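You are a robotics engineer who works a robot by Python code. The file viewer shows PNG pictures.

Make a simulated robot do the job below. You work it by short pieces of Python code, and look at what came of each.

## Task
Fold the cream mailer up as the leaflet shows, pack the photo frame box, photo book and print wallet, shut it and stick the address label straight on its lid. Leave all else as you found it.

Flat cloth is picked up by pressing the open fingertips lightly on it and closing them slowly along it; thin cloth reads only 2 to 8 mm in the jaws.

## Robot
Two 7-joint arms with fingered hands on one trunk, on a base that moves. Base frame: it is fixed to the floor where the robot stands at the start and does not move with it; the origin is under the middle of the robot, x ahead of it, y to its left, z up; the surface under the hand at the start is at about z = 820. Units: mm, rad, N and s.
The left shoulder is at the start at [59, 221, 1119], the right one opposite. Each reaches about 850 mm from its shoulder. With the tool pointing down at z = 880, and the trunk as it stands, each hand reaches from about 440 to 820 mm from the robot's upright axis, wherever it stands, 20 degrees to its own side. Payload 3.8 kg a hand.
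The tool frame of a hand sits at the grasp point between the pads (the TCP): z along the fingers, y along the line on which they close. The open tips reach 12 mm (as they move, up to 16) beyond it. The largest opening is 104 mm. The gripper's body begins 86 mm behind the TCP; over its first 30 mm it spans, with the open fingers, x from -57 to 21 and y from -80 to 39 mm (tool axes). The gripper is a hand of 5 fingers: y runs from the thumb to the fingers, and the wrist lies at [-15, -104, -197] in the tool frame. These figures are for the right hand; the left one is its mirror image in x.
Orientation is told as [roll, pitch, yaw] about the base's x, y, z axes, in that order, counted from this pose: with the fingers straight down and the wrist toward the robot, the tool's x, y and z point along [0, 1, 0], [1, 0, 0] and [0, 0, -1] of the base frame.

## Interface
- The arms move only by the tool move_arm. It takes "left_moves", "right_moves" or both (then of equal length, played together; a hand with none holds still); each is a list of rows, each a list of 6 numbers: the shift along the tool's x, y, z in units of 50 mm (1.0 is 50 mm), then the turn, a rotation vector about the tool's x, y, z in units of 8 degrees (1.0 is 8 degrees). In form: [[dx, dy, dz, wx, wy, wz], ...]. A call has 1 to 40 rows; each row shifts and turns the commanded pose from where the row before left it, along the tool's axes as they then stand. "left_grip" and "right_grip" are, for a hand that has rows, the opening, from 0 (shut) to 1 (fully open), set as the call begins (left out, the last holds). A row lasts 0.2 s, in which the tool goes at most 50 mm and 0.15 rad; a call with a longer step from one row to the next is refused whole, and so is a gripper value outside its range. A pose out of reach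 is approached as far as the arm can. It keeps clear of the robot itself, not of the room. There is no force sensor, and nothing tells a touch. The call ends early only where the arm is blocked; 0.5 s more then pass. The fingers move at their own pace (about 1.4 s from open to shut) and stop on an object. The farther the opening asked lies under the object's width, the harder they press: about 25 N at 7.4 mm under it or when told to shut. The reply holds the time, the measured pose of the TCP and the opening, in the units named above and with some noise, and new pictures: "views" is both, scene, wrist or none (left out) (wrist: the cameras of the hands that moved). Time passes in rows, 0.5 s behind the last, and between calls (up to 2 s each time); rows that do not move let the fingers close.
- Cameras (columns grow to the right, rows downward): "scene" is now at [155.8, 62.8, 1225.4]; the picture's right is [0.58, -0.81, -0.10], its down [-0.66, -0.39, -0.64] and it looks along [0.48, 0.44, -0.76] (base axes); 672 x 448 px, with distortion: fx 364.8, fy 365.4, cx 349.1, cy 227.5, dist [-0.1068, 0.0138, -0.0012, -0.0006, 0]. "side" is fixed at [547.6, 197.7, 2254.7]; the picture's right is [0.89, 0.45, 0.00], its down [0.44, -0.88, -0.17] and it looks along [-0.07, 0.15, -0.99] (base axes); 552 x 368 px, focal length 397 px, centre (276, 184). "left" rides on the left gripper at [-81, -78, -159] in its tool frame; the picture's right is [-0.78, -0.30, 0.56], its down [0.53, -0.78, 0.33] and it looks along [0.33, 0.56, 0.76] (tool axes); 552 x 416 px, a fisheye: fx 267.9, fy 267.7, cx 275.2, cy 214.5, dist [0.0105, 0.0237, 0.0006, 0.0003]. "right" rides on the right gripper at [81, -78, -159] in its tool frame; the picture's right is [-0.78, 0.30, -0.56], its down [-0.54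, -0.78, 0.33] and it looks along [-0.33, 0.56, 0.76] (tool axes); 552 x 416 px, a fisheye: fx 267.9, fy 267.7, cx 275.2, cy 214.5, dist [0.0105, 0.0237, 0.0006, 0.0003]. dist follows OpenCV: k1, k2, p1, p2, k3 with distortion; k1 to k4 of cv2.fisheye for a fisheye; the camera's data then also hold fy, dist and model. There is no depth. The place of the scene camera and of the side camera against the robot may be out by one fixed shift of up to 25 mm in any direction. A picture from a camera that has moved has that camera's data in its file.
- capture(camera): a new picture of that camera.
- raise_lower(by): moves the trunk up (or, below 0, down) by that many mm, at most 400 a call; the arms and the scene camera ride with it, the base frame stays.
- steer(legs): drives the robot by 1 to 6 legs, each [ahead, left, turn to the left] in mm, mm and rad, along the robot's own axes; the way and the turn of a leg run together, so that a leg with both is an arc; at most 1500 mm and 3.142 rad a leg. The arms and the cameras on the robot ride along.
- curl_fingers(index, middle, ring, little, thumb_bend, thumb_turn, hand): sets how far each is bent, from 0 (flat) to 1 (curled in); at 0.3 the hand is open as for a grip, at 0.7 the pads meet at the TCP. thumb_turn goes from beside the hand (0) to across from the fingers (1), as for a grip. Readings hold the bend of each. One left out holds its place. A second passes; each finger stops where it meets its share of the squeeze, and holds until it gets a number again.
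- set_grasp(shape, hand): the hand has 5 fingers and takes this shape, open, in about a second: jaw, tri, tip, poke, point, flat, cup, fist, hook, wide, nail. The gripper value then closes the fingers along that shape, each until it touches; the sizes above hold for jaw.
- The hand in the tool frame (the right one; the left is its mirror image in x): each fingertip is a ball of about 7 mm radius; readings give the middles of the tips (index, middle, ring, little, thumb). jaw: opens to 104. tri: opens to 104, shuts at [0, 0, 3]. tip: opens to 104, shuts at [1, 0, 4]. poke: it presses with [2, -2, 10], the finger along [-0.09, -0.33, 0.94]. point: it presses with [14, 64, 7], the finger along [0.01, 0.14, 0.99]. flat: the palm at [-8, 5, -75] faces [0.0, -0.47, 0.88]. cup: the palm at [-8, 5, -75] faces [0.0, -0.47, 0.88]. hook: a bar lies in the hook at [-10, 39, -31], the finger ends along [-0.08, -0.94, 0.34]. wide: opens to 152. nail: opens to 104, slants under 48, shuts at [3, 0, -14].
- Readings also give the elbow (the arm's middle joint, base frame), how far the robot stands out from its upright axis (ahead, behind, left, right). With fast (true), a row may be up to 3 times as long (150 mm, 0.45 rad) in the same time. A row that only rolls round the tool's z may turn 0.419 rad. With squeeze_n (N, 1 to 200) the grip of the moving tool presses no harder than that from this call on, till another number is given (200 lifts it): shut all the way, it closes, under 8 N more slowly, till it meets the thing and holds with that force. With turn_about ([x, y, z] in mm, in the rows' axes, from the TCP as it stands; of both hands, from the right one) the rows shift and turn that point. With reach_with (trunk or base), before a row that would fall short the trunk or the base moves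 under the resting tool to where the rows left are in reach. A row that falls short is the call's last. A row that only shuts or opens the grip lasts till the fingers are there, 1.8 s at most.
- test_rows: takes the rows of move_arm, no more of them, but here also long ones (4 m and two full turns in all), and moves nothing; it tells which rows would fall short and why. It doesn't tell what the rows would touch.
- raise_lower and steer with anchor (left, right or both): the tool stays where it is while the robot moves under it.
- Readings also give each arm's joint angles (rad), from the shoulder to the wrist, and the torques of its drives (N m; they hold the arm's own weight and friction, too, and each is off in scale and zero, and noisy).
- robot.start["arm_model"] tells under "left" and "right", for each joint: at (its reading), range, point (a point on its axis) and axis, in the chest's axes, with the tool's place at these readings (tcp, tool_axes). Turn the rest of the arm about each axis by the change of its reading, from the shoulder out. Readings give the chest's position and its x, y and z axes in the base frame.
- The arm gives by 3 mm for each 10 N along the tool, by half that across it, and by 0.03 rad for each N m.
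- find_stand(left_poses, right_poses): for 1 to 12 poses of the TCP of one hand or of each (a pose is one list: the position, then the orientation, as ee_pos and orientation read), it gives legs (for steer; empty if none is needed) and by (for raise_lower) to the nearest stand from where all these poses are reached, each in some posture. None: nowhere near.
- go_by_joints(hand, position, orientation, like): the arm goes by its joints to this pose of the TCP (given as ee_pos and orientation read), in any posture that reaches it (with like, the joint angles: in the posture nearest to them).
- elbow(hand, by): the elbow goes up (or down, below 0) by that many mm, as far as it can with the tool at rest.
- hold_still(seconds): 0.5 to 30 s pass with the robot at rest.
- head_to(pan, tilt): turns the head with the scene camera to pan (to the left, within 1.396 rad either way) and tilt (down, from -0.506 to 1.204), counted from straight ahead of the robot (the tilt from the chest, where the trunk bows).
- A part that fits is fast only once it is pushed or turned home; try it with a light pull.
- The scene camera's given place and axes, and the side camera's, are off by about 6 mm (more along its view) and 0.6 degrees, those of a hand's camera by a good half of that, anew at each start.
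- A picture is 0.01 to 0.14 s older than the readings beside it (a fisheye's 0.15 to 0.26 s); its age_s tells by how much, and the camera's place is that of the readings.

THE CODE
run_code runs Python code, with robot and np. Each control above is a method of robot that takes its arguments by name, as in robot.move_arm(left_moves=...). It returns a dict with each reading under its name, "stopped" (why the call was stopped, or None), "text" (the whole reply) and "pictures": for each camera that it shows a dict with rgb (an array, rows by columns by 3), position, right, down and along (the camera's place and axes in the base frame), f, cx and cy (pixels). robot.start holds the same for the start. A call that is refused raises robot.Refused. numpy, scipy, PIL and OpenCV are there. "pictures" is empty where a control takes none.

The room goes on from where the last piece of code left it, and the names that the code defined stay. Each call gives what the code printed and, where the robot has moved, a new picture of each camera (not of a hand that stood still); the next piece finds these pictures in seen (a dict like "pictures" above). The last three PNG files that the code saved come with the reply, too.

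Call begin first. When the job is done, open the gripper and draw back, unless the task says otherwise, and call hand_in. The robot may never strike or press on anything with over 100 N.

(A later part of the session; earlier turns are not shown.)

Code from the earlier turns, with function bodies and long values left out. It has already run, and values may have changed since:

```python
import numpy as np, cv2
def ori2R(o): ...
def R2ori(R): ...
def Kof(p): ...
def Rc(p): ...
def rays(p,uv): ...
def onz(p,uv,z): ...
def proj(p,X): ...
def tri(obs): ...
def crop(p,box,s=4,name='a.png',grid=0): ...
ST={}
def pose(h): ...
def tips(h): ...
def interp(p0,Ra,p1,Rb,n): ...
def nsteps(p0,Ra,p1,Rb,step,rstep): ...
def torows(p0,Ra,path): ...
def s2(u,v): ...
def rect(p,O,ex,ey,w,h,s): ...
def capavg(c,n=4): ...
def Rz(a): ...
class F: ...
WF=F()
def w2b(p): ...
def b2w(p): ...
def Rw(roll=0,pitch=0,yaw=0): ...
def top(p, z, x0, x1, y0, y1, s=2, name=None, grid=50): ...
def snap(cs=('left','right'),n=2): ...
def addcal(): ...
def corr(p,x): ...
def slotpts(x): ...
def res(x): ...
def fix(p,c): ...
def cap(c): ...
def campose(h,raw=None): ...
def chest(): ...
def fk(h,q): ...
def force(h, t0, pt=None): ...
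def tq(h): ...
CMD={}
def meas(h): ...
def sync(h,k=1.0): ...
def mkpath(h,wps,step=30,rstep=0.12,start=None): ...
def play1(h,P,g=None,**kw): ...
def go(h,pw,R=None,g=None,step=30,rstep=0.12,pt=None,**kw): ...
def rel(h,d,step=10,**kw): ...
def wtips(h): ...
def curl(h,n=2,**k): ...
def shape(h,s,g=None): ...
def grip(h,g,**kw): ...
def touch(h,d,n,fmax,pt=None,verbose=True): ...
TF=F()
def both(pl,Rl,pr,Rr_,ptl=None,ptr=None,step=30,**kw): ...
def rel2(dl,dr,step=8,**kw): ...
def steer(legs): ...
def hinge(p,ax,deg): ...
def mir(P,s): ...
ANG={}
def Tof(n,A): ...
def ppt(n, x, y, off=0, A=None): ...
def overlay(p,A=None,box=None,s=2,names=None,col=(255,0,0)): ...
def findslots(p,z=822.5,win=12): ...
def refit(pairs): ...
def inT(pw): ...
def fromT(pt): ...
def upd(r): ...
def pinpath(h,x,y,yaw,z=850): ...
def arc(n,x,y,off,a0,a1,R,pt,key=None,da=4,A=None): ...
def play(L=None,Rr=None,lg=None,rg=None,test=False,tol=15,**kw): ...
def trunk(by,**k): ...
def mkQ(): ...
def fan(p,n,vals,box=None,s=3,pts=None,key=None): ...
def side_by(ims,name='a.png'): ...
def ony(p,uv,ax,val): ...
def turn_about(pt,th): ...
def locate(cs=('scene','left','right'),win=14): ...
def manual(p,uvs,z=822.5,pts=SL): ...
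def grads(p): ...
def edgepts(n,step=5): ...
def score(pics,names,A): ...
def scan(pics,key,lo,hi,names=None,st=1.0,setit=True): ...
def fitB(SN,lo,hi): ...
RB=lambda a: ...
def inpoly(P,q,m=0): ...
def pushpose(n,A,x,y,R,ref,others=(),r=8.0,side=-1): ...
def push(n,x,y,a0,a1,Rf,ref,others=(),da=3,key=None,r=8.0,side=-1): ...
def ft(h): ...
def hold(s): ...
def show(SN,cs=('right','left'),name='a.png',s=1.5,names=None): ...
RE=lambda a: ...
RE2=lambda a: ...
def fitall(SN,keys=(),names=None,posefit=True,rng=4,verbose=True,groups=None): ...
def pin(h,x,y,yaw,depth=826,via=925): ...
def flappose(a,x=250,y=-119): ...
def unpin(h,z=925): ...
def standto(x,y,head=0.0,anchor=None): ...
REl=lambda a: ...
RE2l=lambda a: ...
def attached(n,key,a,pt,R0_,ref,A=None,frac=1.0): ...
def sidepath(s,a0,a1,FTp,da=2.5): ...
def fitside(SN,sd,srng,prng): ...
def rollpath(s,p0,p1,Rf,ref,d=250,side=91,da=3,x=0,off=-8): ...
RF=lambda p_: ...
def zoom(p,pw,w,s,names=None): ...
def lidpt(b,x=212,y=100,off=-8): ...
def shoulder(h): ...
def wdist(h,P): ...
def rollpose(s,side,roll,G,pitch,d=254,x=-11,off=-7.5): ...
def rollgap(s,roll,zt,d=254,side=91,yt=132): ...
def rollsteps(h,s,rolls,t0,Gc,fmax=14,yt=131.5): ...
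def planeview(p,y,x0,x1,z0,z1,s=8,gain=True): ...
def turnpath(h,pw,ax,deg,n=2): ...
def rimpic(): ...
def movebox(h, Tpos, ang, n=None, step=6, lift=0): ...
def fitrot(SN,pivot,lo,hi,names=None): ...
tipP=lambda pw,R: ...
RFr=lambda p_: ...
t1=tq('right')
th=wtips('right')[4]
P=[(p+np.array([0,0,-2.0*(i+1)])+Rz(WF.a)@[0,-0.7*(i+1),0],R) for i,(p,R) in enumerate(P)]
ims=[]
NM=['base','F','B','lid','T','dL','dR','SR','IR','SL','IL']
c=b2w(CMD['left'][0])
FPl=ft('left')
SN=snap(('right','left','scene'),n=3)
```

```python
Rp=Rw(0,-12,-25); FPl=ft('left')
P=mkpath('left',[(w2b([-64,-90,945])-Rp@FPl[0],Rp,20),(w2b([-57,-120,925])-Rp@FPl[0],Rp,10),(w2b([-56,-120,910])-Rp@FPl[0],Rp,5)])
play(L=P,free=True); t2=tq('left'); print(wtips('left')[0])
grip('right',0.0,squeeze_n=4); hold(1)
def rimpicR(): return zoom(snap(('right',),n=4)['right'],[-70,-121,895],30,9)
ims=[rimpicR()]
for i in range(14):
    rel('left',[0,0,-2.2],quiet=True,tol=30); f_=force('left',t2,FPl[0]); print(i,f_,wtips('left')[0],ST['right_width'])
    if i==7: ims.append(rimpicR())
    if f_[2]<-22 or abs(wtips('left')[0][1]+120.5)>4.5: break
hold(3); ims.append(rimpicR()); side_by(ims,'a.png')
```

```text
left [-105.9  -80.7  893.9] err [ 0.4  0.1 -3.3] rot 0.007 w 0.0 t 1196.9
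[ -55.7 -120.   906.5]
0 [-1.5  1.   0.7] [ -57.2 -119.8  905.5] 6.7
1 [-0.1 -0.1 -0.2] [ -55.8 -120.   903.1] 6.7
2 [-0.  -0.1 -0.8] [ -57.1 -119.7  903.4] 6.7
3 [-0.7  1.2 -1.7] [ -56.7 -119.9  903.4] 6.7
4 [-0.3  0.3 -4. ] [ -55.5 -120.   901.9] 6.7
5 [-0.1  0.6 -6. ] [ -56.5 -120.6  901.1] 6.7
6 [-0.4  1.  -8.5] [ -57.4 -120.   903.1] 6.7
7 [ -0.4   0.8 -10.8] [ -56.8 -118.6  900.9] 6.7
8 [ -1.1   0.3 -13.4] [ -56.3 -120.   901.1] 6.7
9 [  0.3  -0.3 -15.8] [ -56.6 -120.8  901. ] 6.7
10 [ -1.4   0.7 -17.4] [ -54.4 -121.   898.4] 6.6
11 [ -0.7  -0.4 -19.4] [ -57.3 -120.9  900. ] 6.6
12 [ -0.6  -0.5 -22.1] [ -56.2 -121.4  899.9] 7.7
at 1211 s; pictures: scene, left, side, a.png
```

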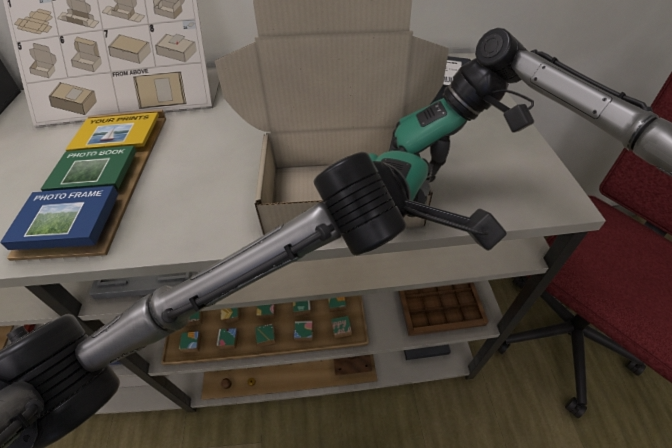

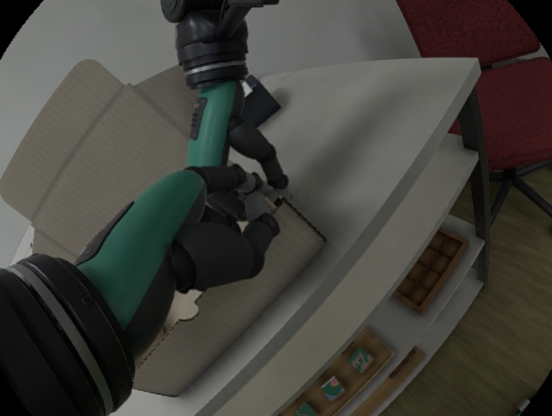

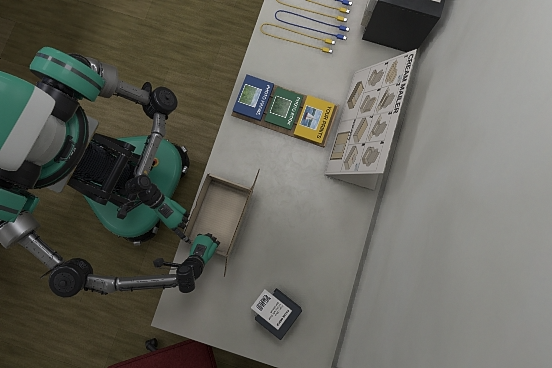

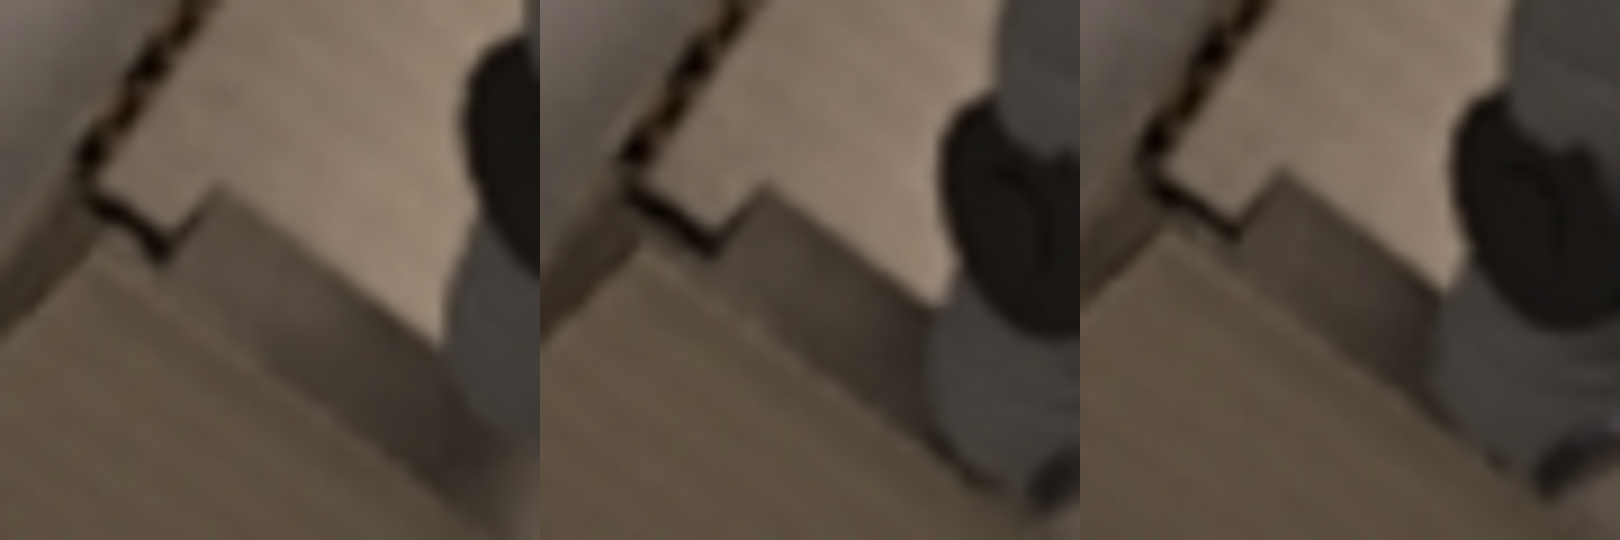

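```python
hold(12)
grip('right',0.3,squeeze_n=200); hold(2)
rel('left',[0,0,30],step=3,quiet=True,tol=30); 
play(L=mkpath('left',[(CMD['left'][0]+[0,0,25],None,10),(w2b([-90,20,950]),Rw(0,0,-40)),(w2b([-25,45,925]),Rw(0,0,-85))]),free=True)
sync('right'); c=b2w(CMD['right'][0]); go('right',[c[0],c[1],930],step=12,quiet=True,free=True); go('right',[-25,-160,945],step=20,quiet=True,free=True)
shape('left','jaw',0.3); hold(1.5)
SN=snap(('right','left','scene'),n=6)
fitall(SN,['F','B','lid','SL','SR'],names=NM,posefit=True,rng=4)
side_by([overlay(SN[c],s=1.5,names=NM) for c in ('left','right')],'a.png')
side_by([planeview(SN['left'],-115.5,-95,95,805,910,4.4),planeview(SN['right'],115.5,-95,95,805,910,4.4)],'b.png')
```

```text
left [-25.6  44.9 924.6] err [-0.6 -0.1 -0.4] rot 0.002 w 96.1 t 1233.5
fit 1.18->1.44 d [-3.8 -0.5] -0.029 {'F': 83.8, 'B': 83.8, 'lid': 2.3, 'SL': 88.2, 'SR': 90.8} T [-83.8 -49.1] -0.065
at 1242 s; pictures: scene, right, left, side, a.png, b.png
```

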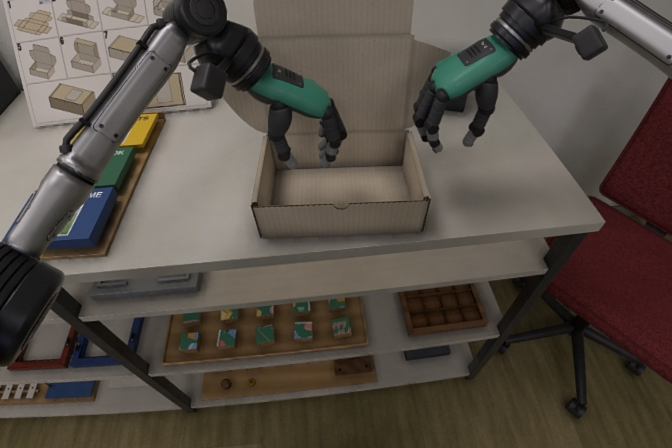

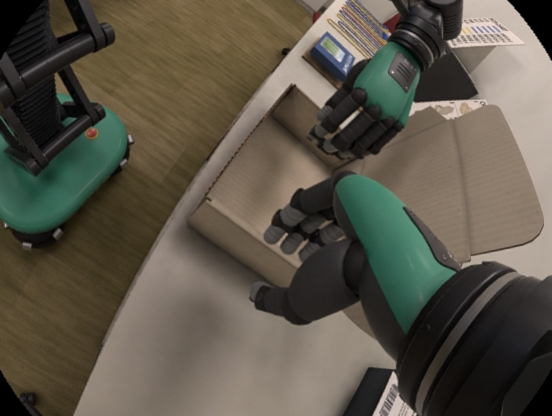

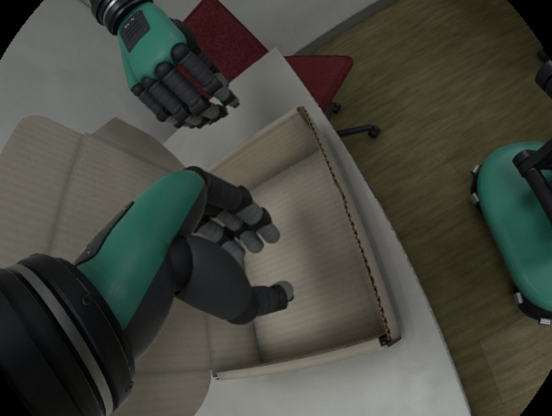

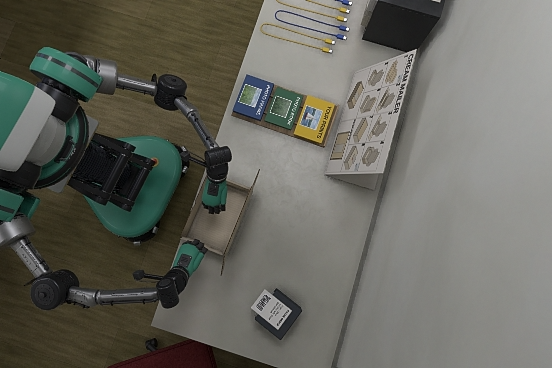

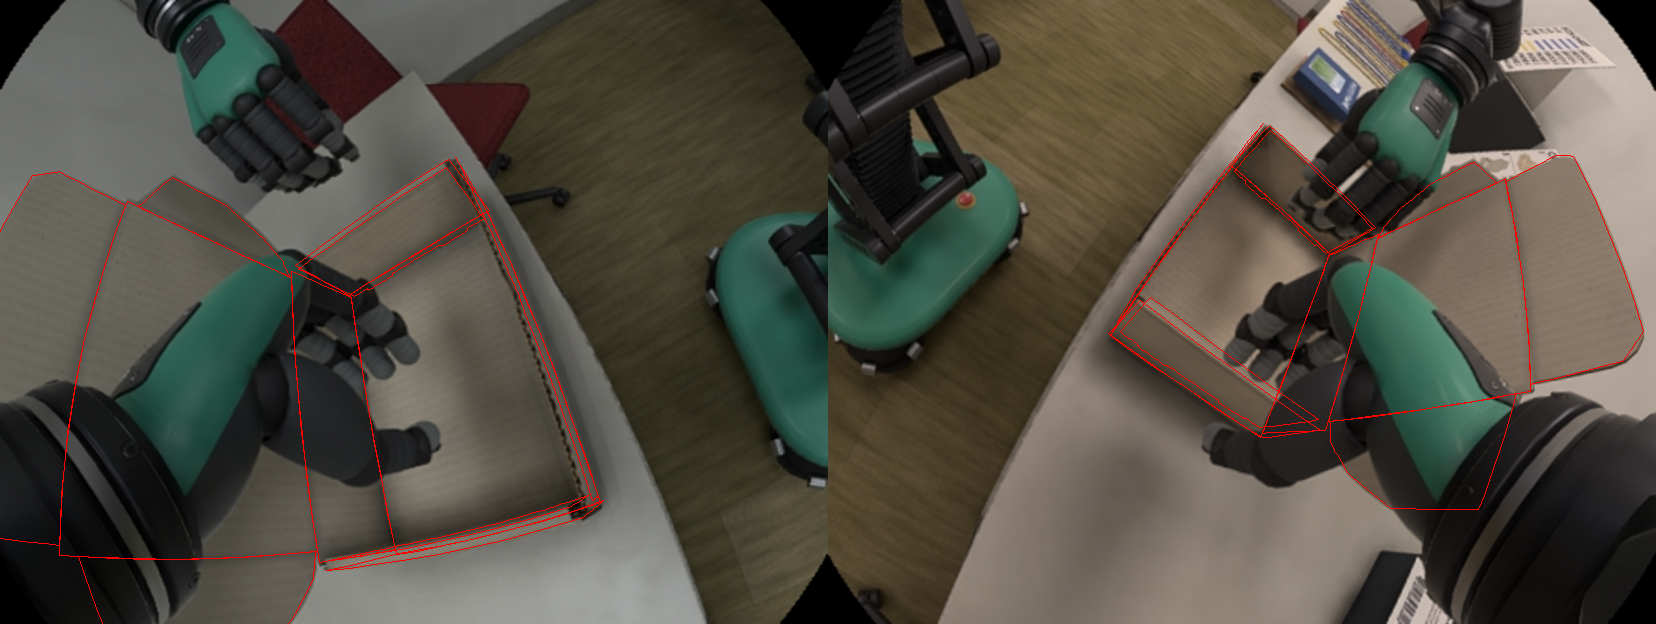

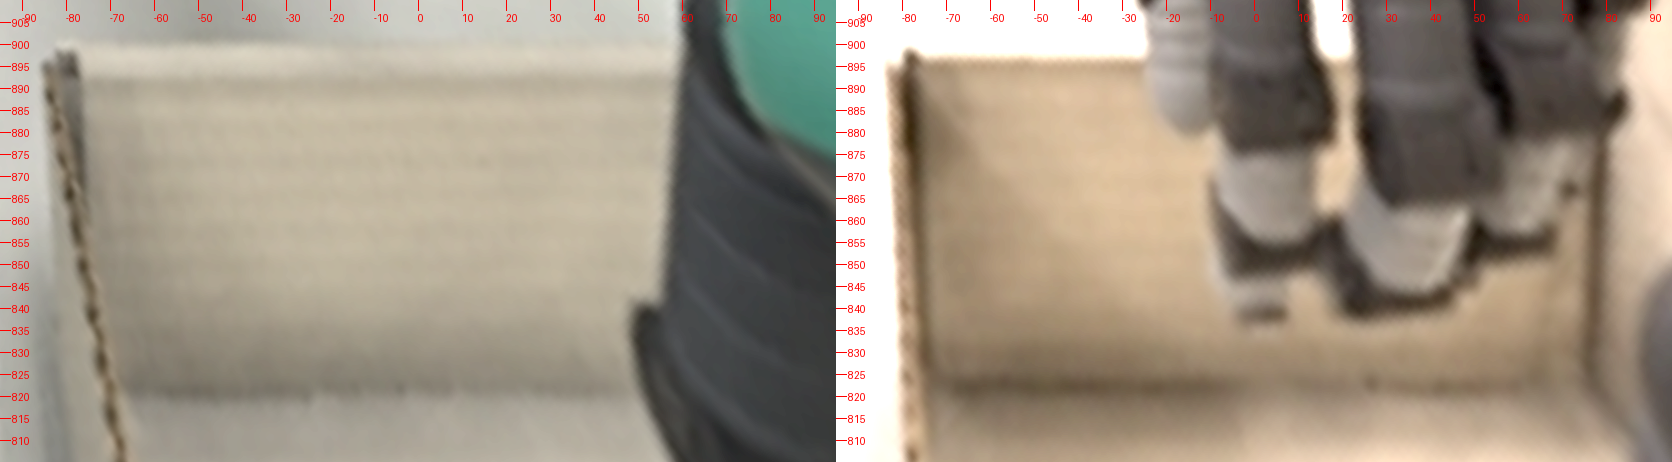

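```python
def RT(roll=0,pitch=0,yaw=0): return Rz(TF.a)@ori2R(np.radians([roll,pitch,yaw]))
def t2b(p): return np.array(p,float)@Rz(TF.a).T+TF.o
def b2t(p): return (np.array(p,float)-TF.o)@Rz(TF.a)
class inTF:
    def __enter__(s): s.o,s.a=WF.o.copy(),WF.a; WF.o,WF.a=TF.o.copy(),TF.a
    def __exit__(s,*a): WF.o,WF.a=s.o,s.a
print(TF.o,WF.o,b2t(ST['robot x, y, heading'][:2]+[0]),ST['robot x, y, heading'][2]-TF.a)
play(L=mkpath('left',[(t2b([-130,60,970]),RT(0,0,-70)),(t2b([-60,230,960]),RT(0,0,-10))]),lg=0.0,free=True)
GV=[snap(('left',),n=4)['left']]
upd(robot.head_to(pan=0.6,tilt=0.62)); GV.append(snap(('scene',),n=4)['scene'])
crop(GV[1],(100,60,560,400),3,'b.png',grid=20)
crop(GV[0],(0,0,552,416),2.5,'a.png',grid=20)
```

```text
[382.1 274.7   0. ] [307.4 212.7   0. ] [-678.3    1.8    0. ] -0.12433536661769715
left [  3.7 280.4 958.2] err [-1.9  0.3 -1.8] rot 0.008 w 0.0 t 1245.3
at 1248 s; pictures: scene, left, side, b.png, a.png
```

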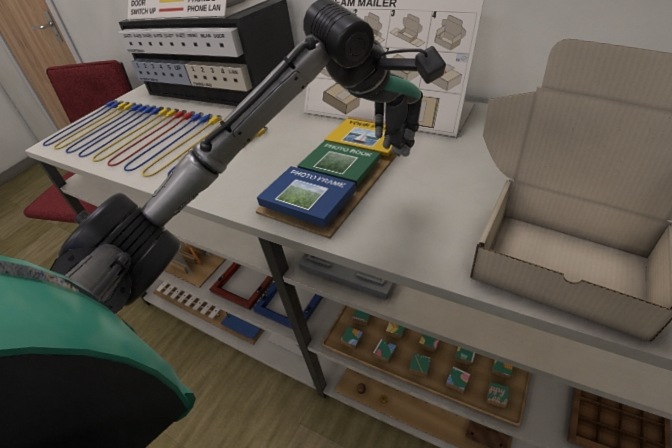

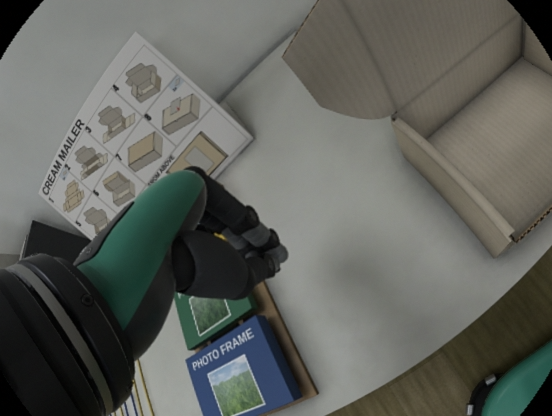

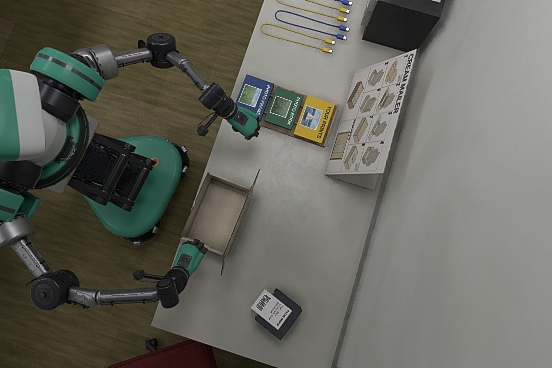

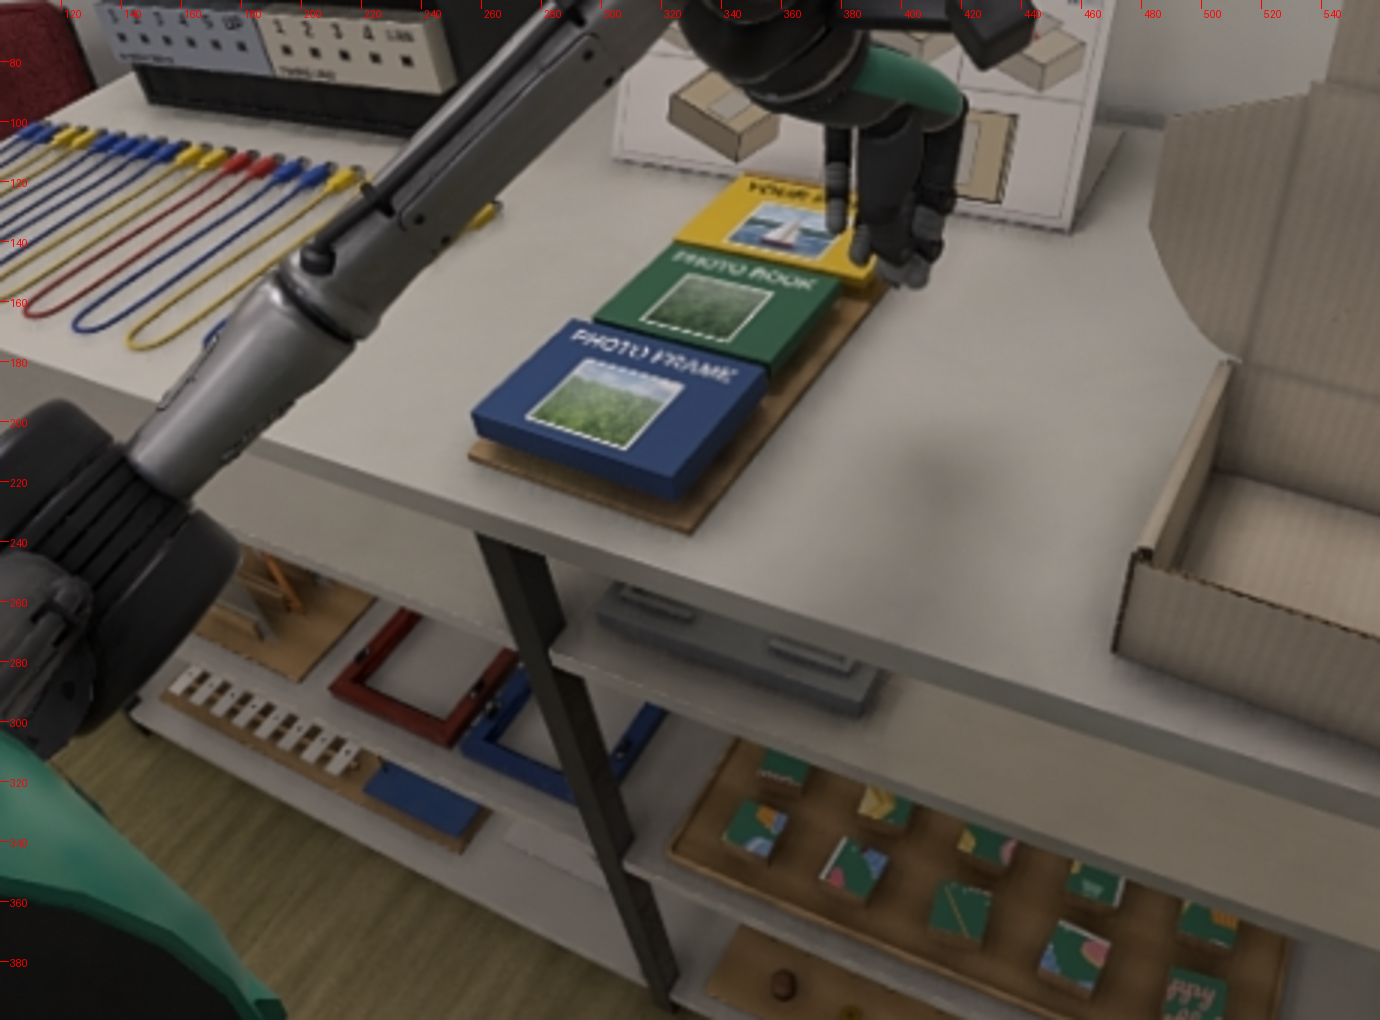

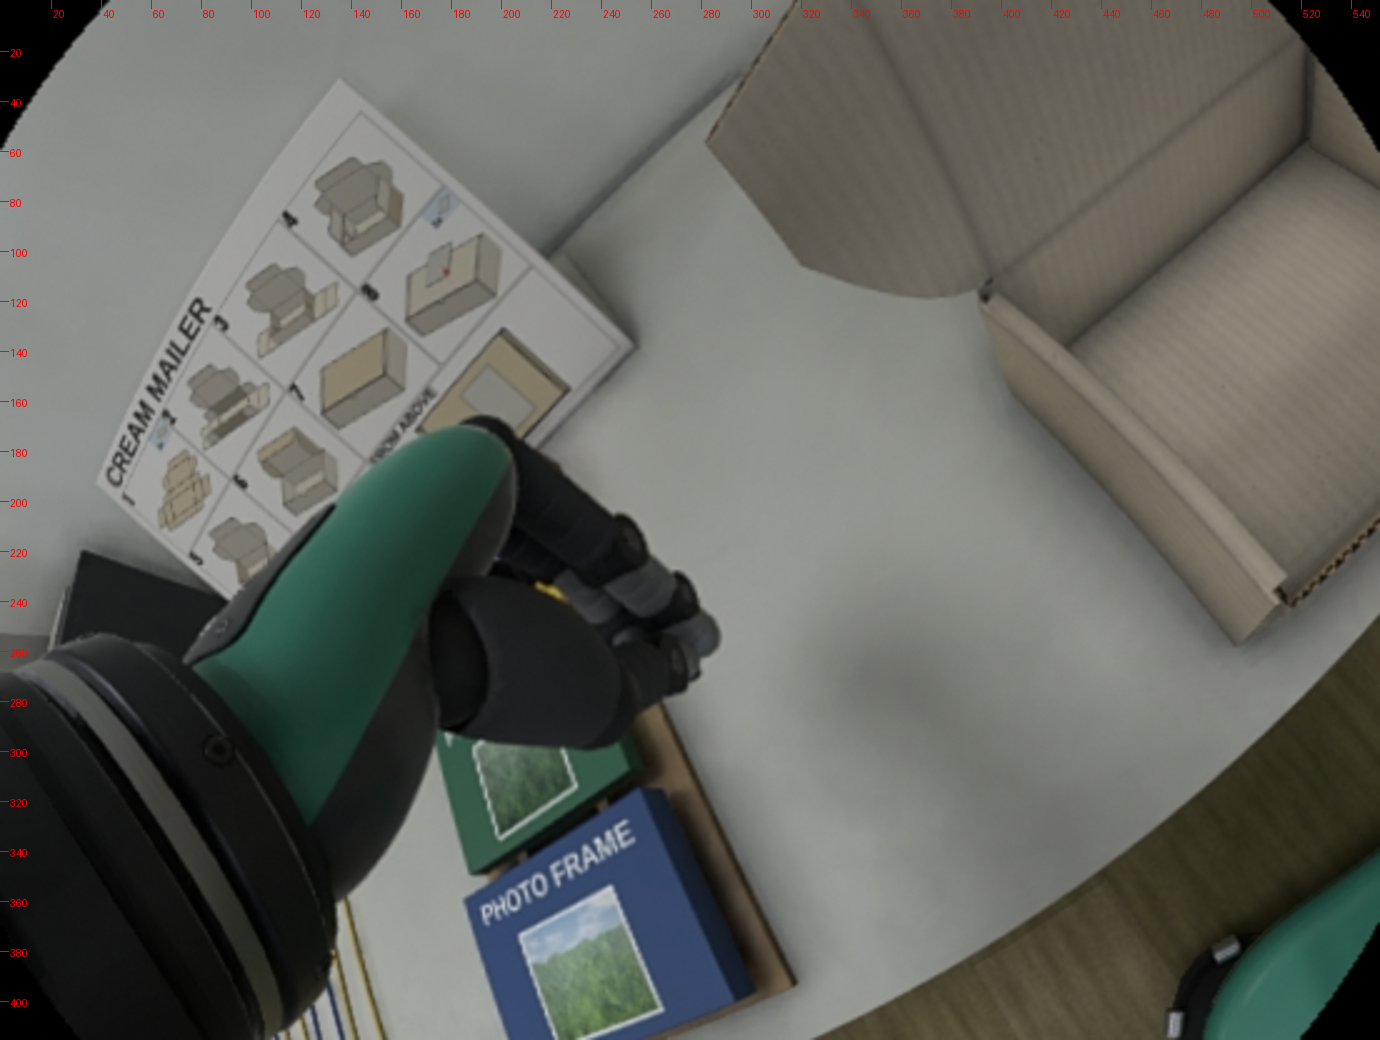

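```python
print({k:v for k,v in ST.items() if 'stands' in k or 'out' in k or 'robot' in k})
play(L=mkpath('left',[(t2b([-60,330,975]),RT(0,0,20)),(t2b([-20,470,960]),RT(0,0,35))]),free=True)
GV.append(snap(('left',),n=6)['left']); GV.append(snap(('scene',),n=6)['scene'])
crop(GV[2],(0,0,552,416),2.5,'a.png',grid=20)
crop(GV[3],(230,100,430,260),6,'b.png',grid=10)
```

```text
{'robot x, y, heading': [-287.6, 166.8, 0.038], 'stands out': [662.0, 359.0, 516.0, 438.0], "left joints allow a turn about the tool's z of": [1.92, -2.618], "right joints allow a turn about the tool's z of": [4.014, -0.698], 'right hand out of reach, approached as far as the arm can': 'row 6 (row 6: joint 4 at its end (1 is at the shoulder); short by 29.0 mm and 0.035 rad)'}
left [ 28.9 520.3 959.5] err [-1.  -1.9 -0.5] rot 0.010 w 0.0 t 1252.6
at 1254 s; pictures: scene, left, side, a.png, b.png
```

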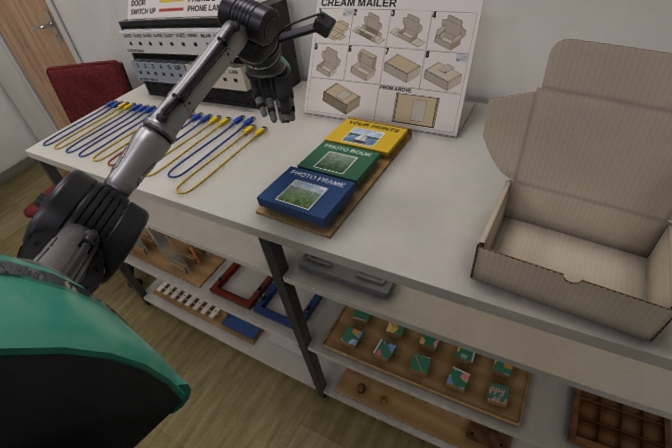

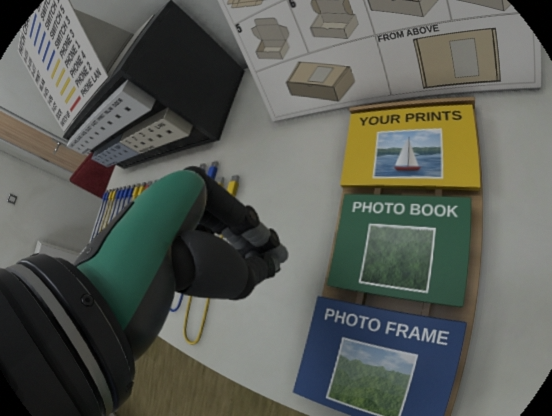

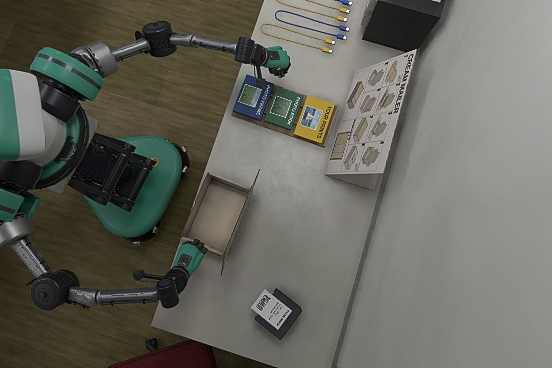

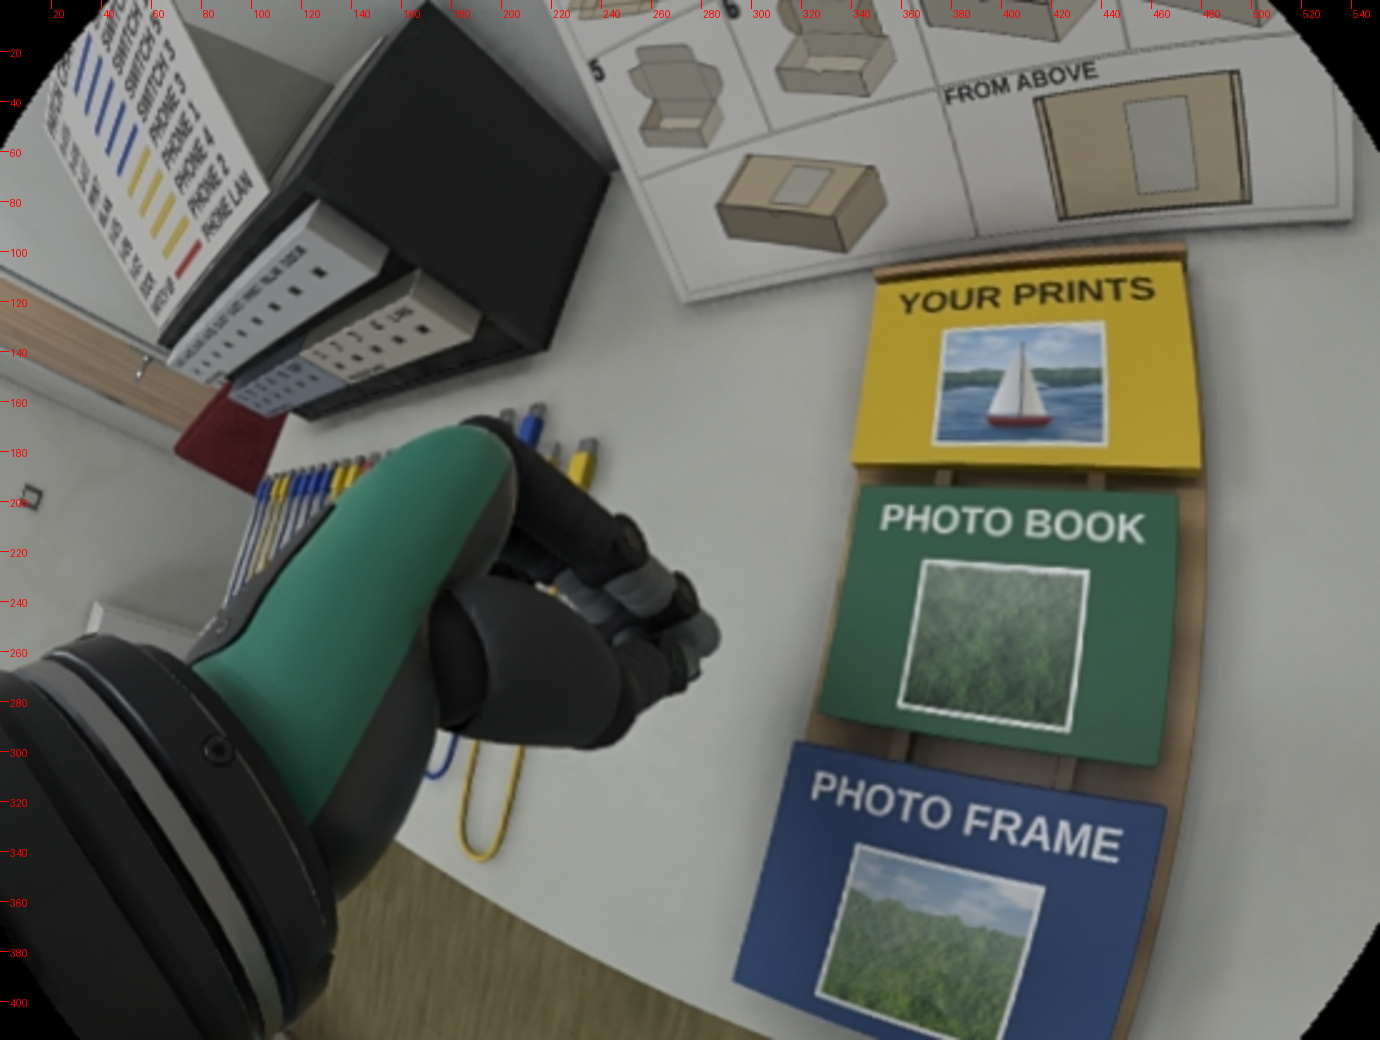

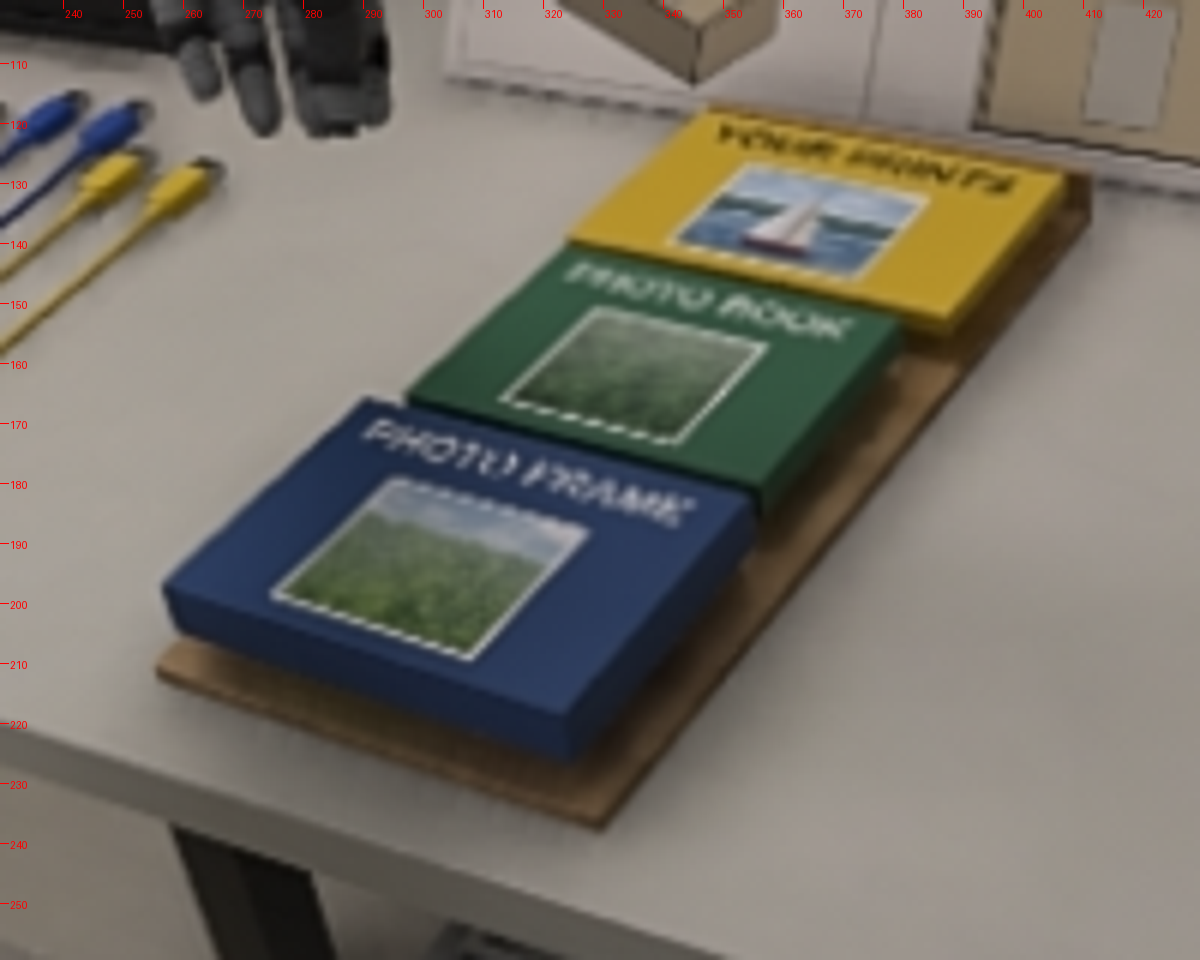

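```python
Lp=lambda X,Y:(X/2.5-.5,Y/2.5-.5); Sp=lambda X,Y:(X/6-.5+230,Y/6-.5+100)
C={'Y_fl':((877,282),(698,113)),'Y_fr':((1182,262),(1064,173)),'Y_nr':((1201,468),(948,320)),'Y_nl':((853,463),(567,237)),
'G_fl':((861,486),(565,245)),'G_fr':((1178,494),(903,319)),'G_nr':((1158,766),(760,485)),'G_nl':((819,711),(408,396)),
'B_fl':((796,741),(365,396)),'B_fr':((1166,805),(755,494)),'B_nl':((733,980),(163,587))}
for k,(a,b) in C.items():
    X,r_=tri([(GV[2],Lp(*a)),(GV[3],Sp(*b))]); print(k,b2t(X),r_)
for k,b,z in(('B_nr',(567,712),868),('tray nl',(157,668),826),('tray nr',(603,820),826),('tray nr bot',(603,831),820)): print(k,b2t(onz(GV[3],[Sp(*b)],z)[0]))
with inTF():
    top(GV[2],860,-180,260,290,500,2.5,'a.png',grid=20)
```

```text
Y_fl [213.2 476.4 834.8] [0.9, 0.9]
Y_fr [198.6 309.5 841.9] [1.4, 1.4]
Y_nr [ 90.5 313.4 839.5] [1.9, 1.9]
Y_nl [ 95.8 474.  841.4] [3.2, 3.2]
G_fl [ 80.7 465.4 847.9] [3.4, 3.4]
G_fr [ 76.2 324.5 846. ] [2.2, 2.2]
G_nr [-30.5 328.3 847.9] [2.7, 2.7]
G_nl [-24.1 468.2 847.8] [4.0, 4.0]
B_fl [-39.  473.3 856.2] [3.2, 3.2]
B_fr [-43.8 323.5 854.7] [3.4, 3.4]
B_nl [-148.2  477.2  856.1] [4.4, 4.4]
B_nr [-163.5  316.3  868. ]
tray nl [-155.3  478.8  826. ]
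tray nr [-161.1  312.5  826. ]
tray nr bot [-160.   313.9  820. ]
at 1254 s; pictures: a.png
```

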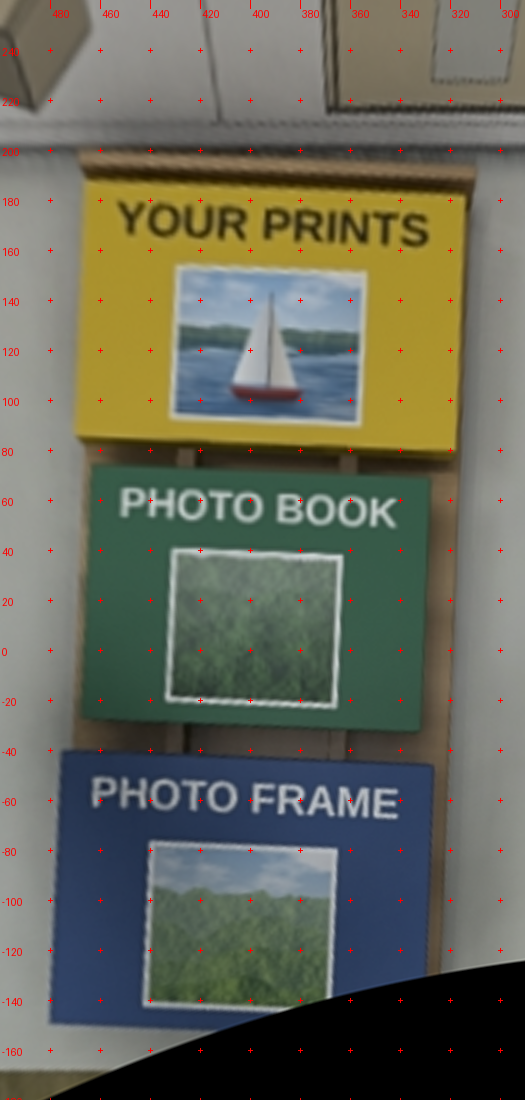

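```python
sv=cap('side'); print(b2t(onz(sv,[(187,152),(186,172),(181,160)],90)))
play(L=mkpath('left',[(t2b([-130,400,975]),RT(0,0,0))]),Rr=mkpath('right',[(t2b([-190,-300,940]),RT(0,0,70))]),free=True)
with inTF(): standto(-600,10)
upd(robot.head_to(pan=0.35,tilt=0.7))
print(b2t(pose('left')[0]),b2t(pose('right')[0]))
GV=[]
for p_,R_ in(([-30,500,945],RT(0,0,30)),([90,490,925],RT(0,0,30)),([-60,480,885],RT(0,-25,25))):
    P=mkpath('left',[(t2b(p_),R_)])
    if play(L=P,test=True): play(L=P,free=True,quiet=True); GV.append(snap(('left',),n=6)['left']); print(b2t(GV[-1]['position']))
    if len(GV)==2: play(L=mkpath('left',[(t2b([-60,490,930]),RT(0,-10,25))]),free=True,quiet=True)
for i,g_ in enumerate(GV): crop(g_,(250,40,552,416),3,'g%d.png'%i,grid=20)
```

```text
[[-489.3  271.6   90. ]
 [-456.4  162.    90. ]
 [-505.9  218.2   90. ]]
left [-74.7 445.4 973.7] err [ 0.6  0.2 -1.3] rot 0.008 w 0.0 t 1257.8
right [ -91.6 -255.   939.5] err [-1.9  2.3 -0.5] rot 0.005 w 30.0 t 1257.8
stand [-596.2   12.4] -0.000
[-103.3  474.3  973.7] [ -79.1 -226.6  939.9]
[ -57.2  384.4 1105.4]
[  63.   376.5 1082.8]
[-153.   341.7  995.7]
at 1269 s; pictures: scene, right, left, side, g0.png, g1.png, g2.png
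```

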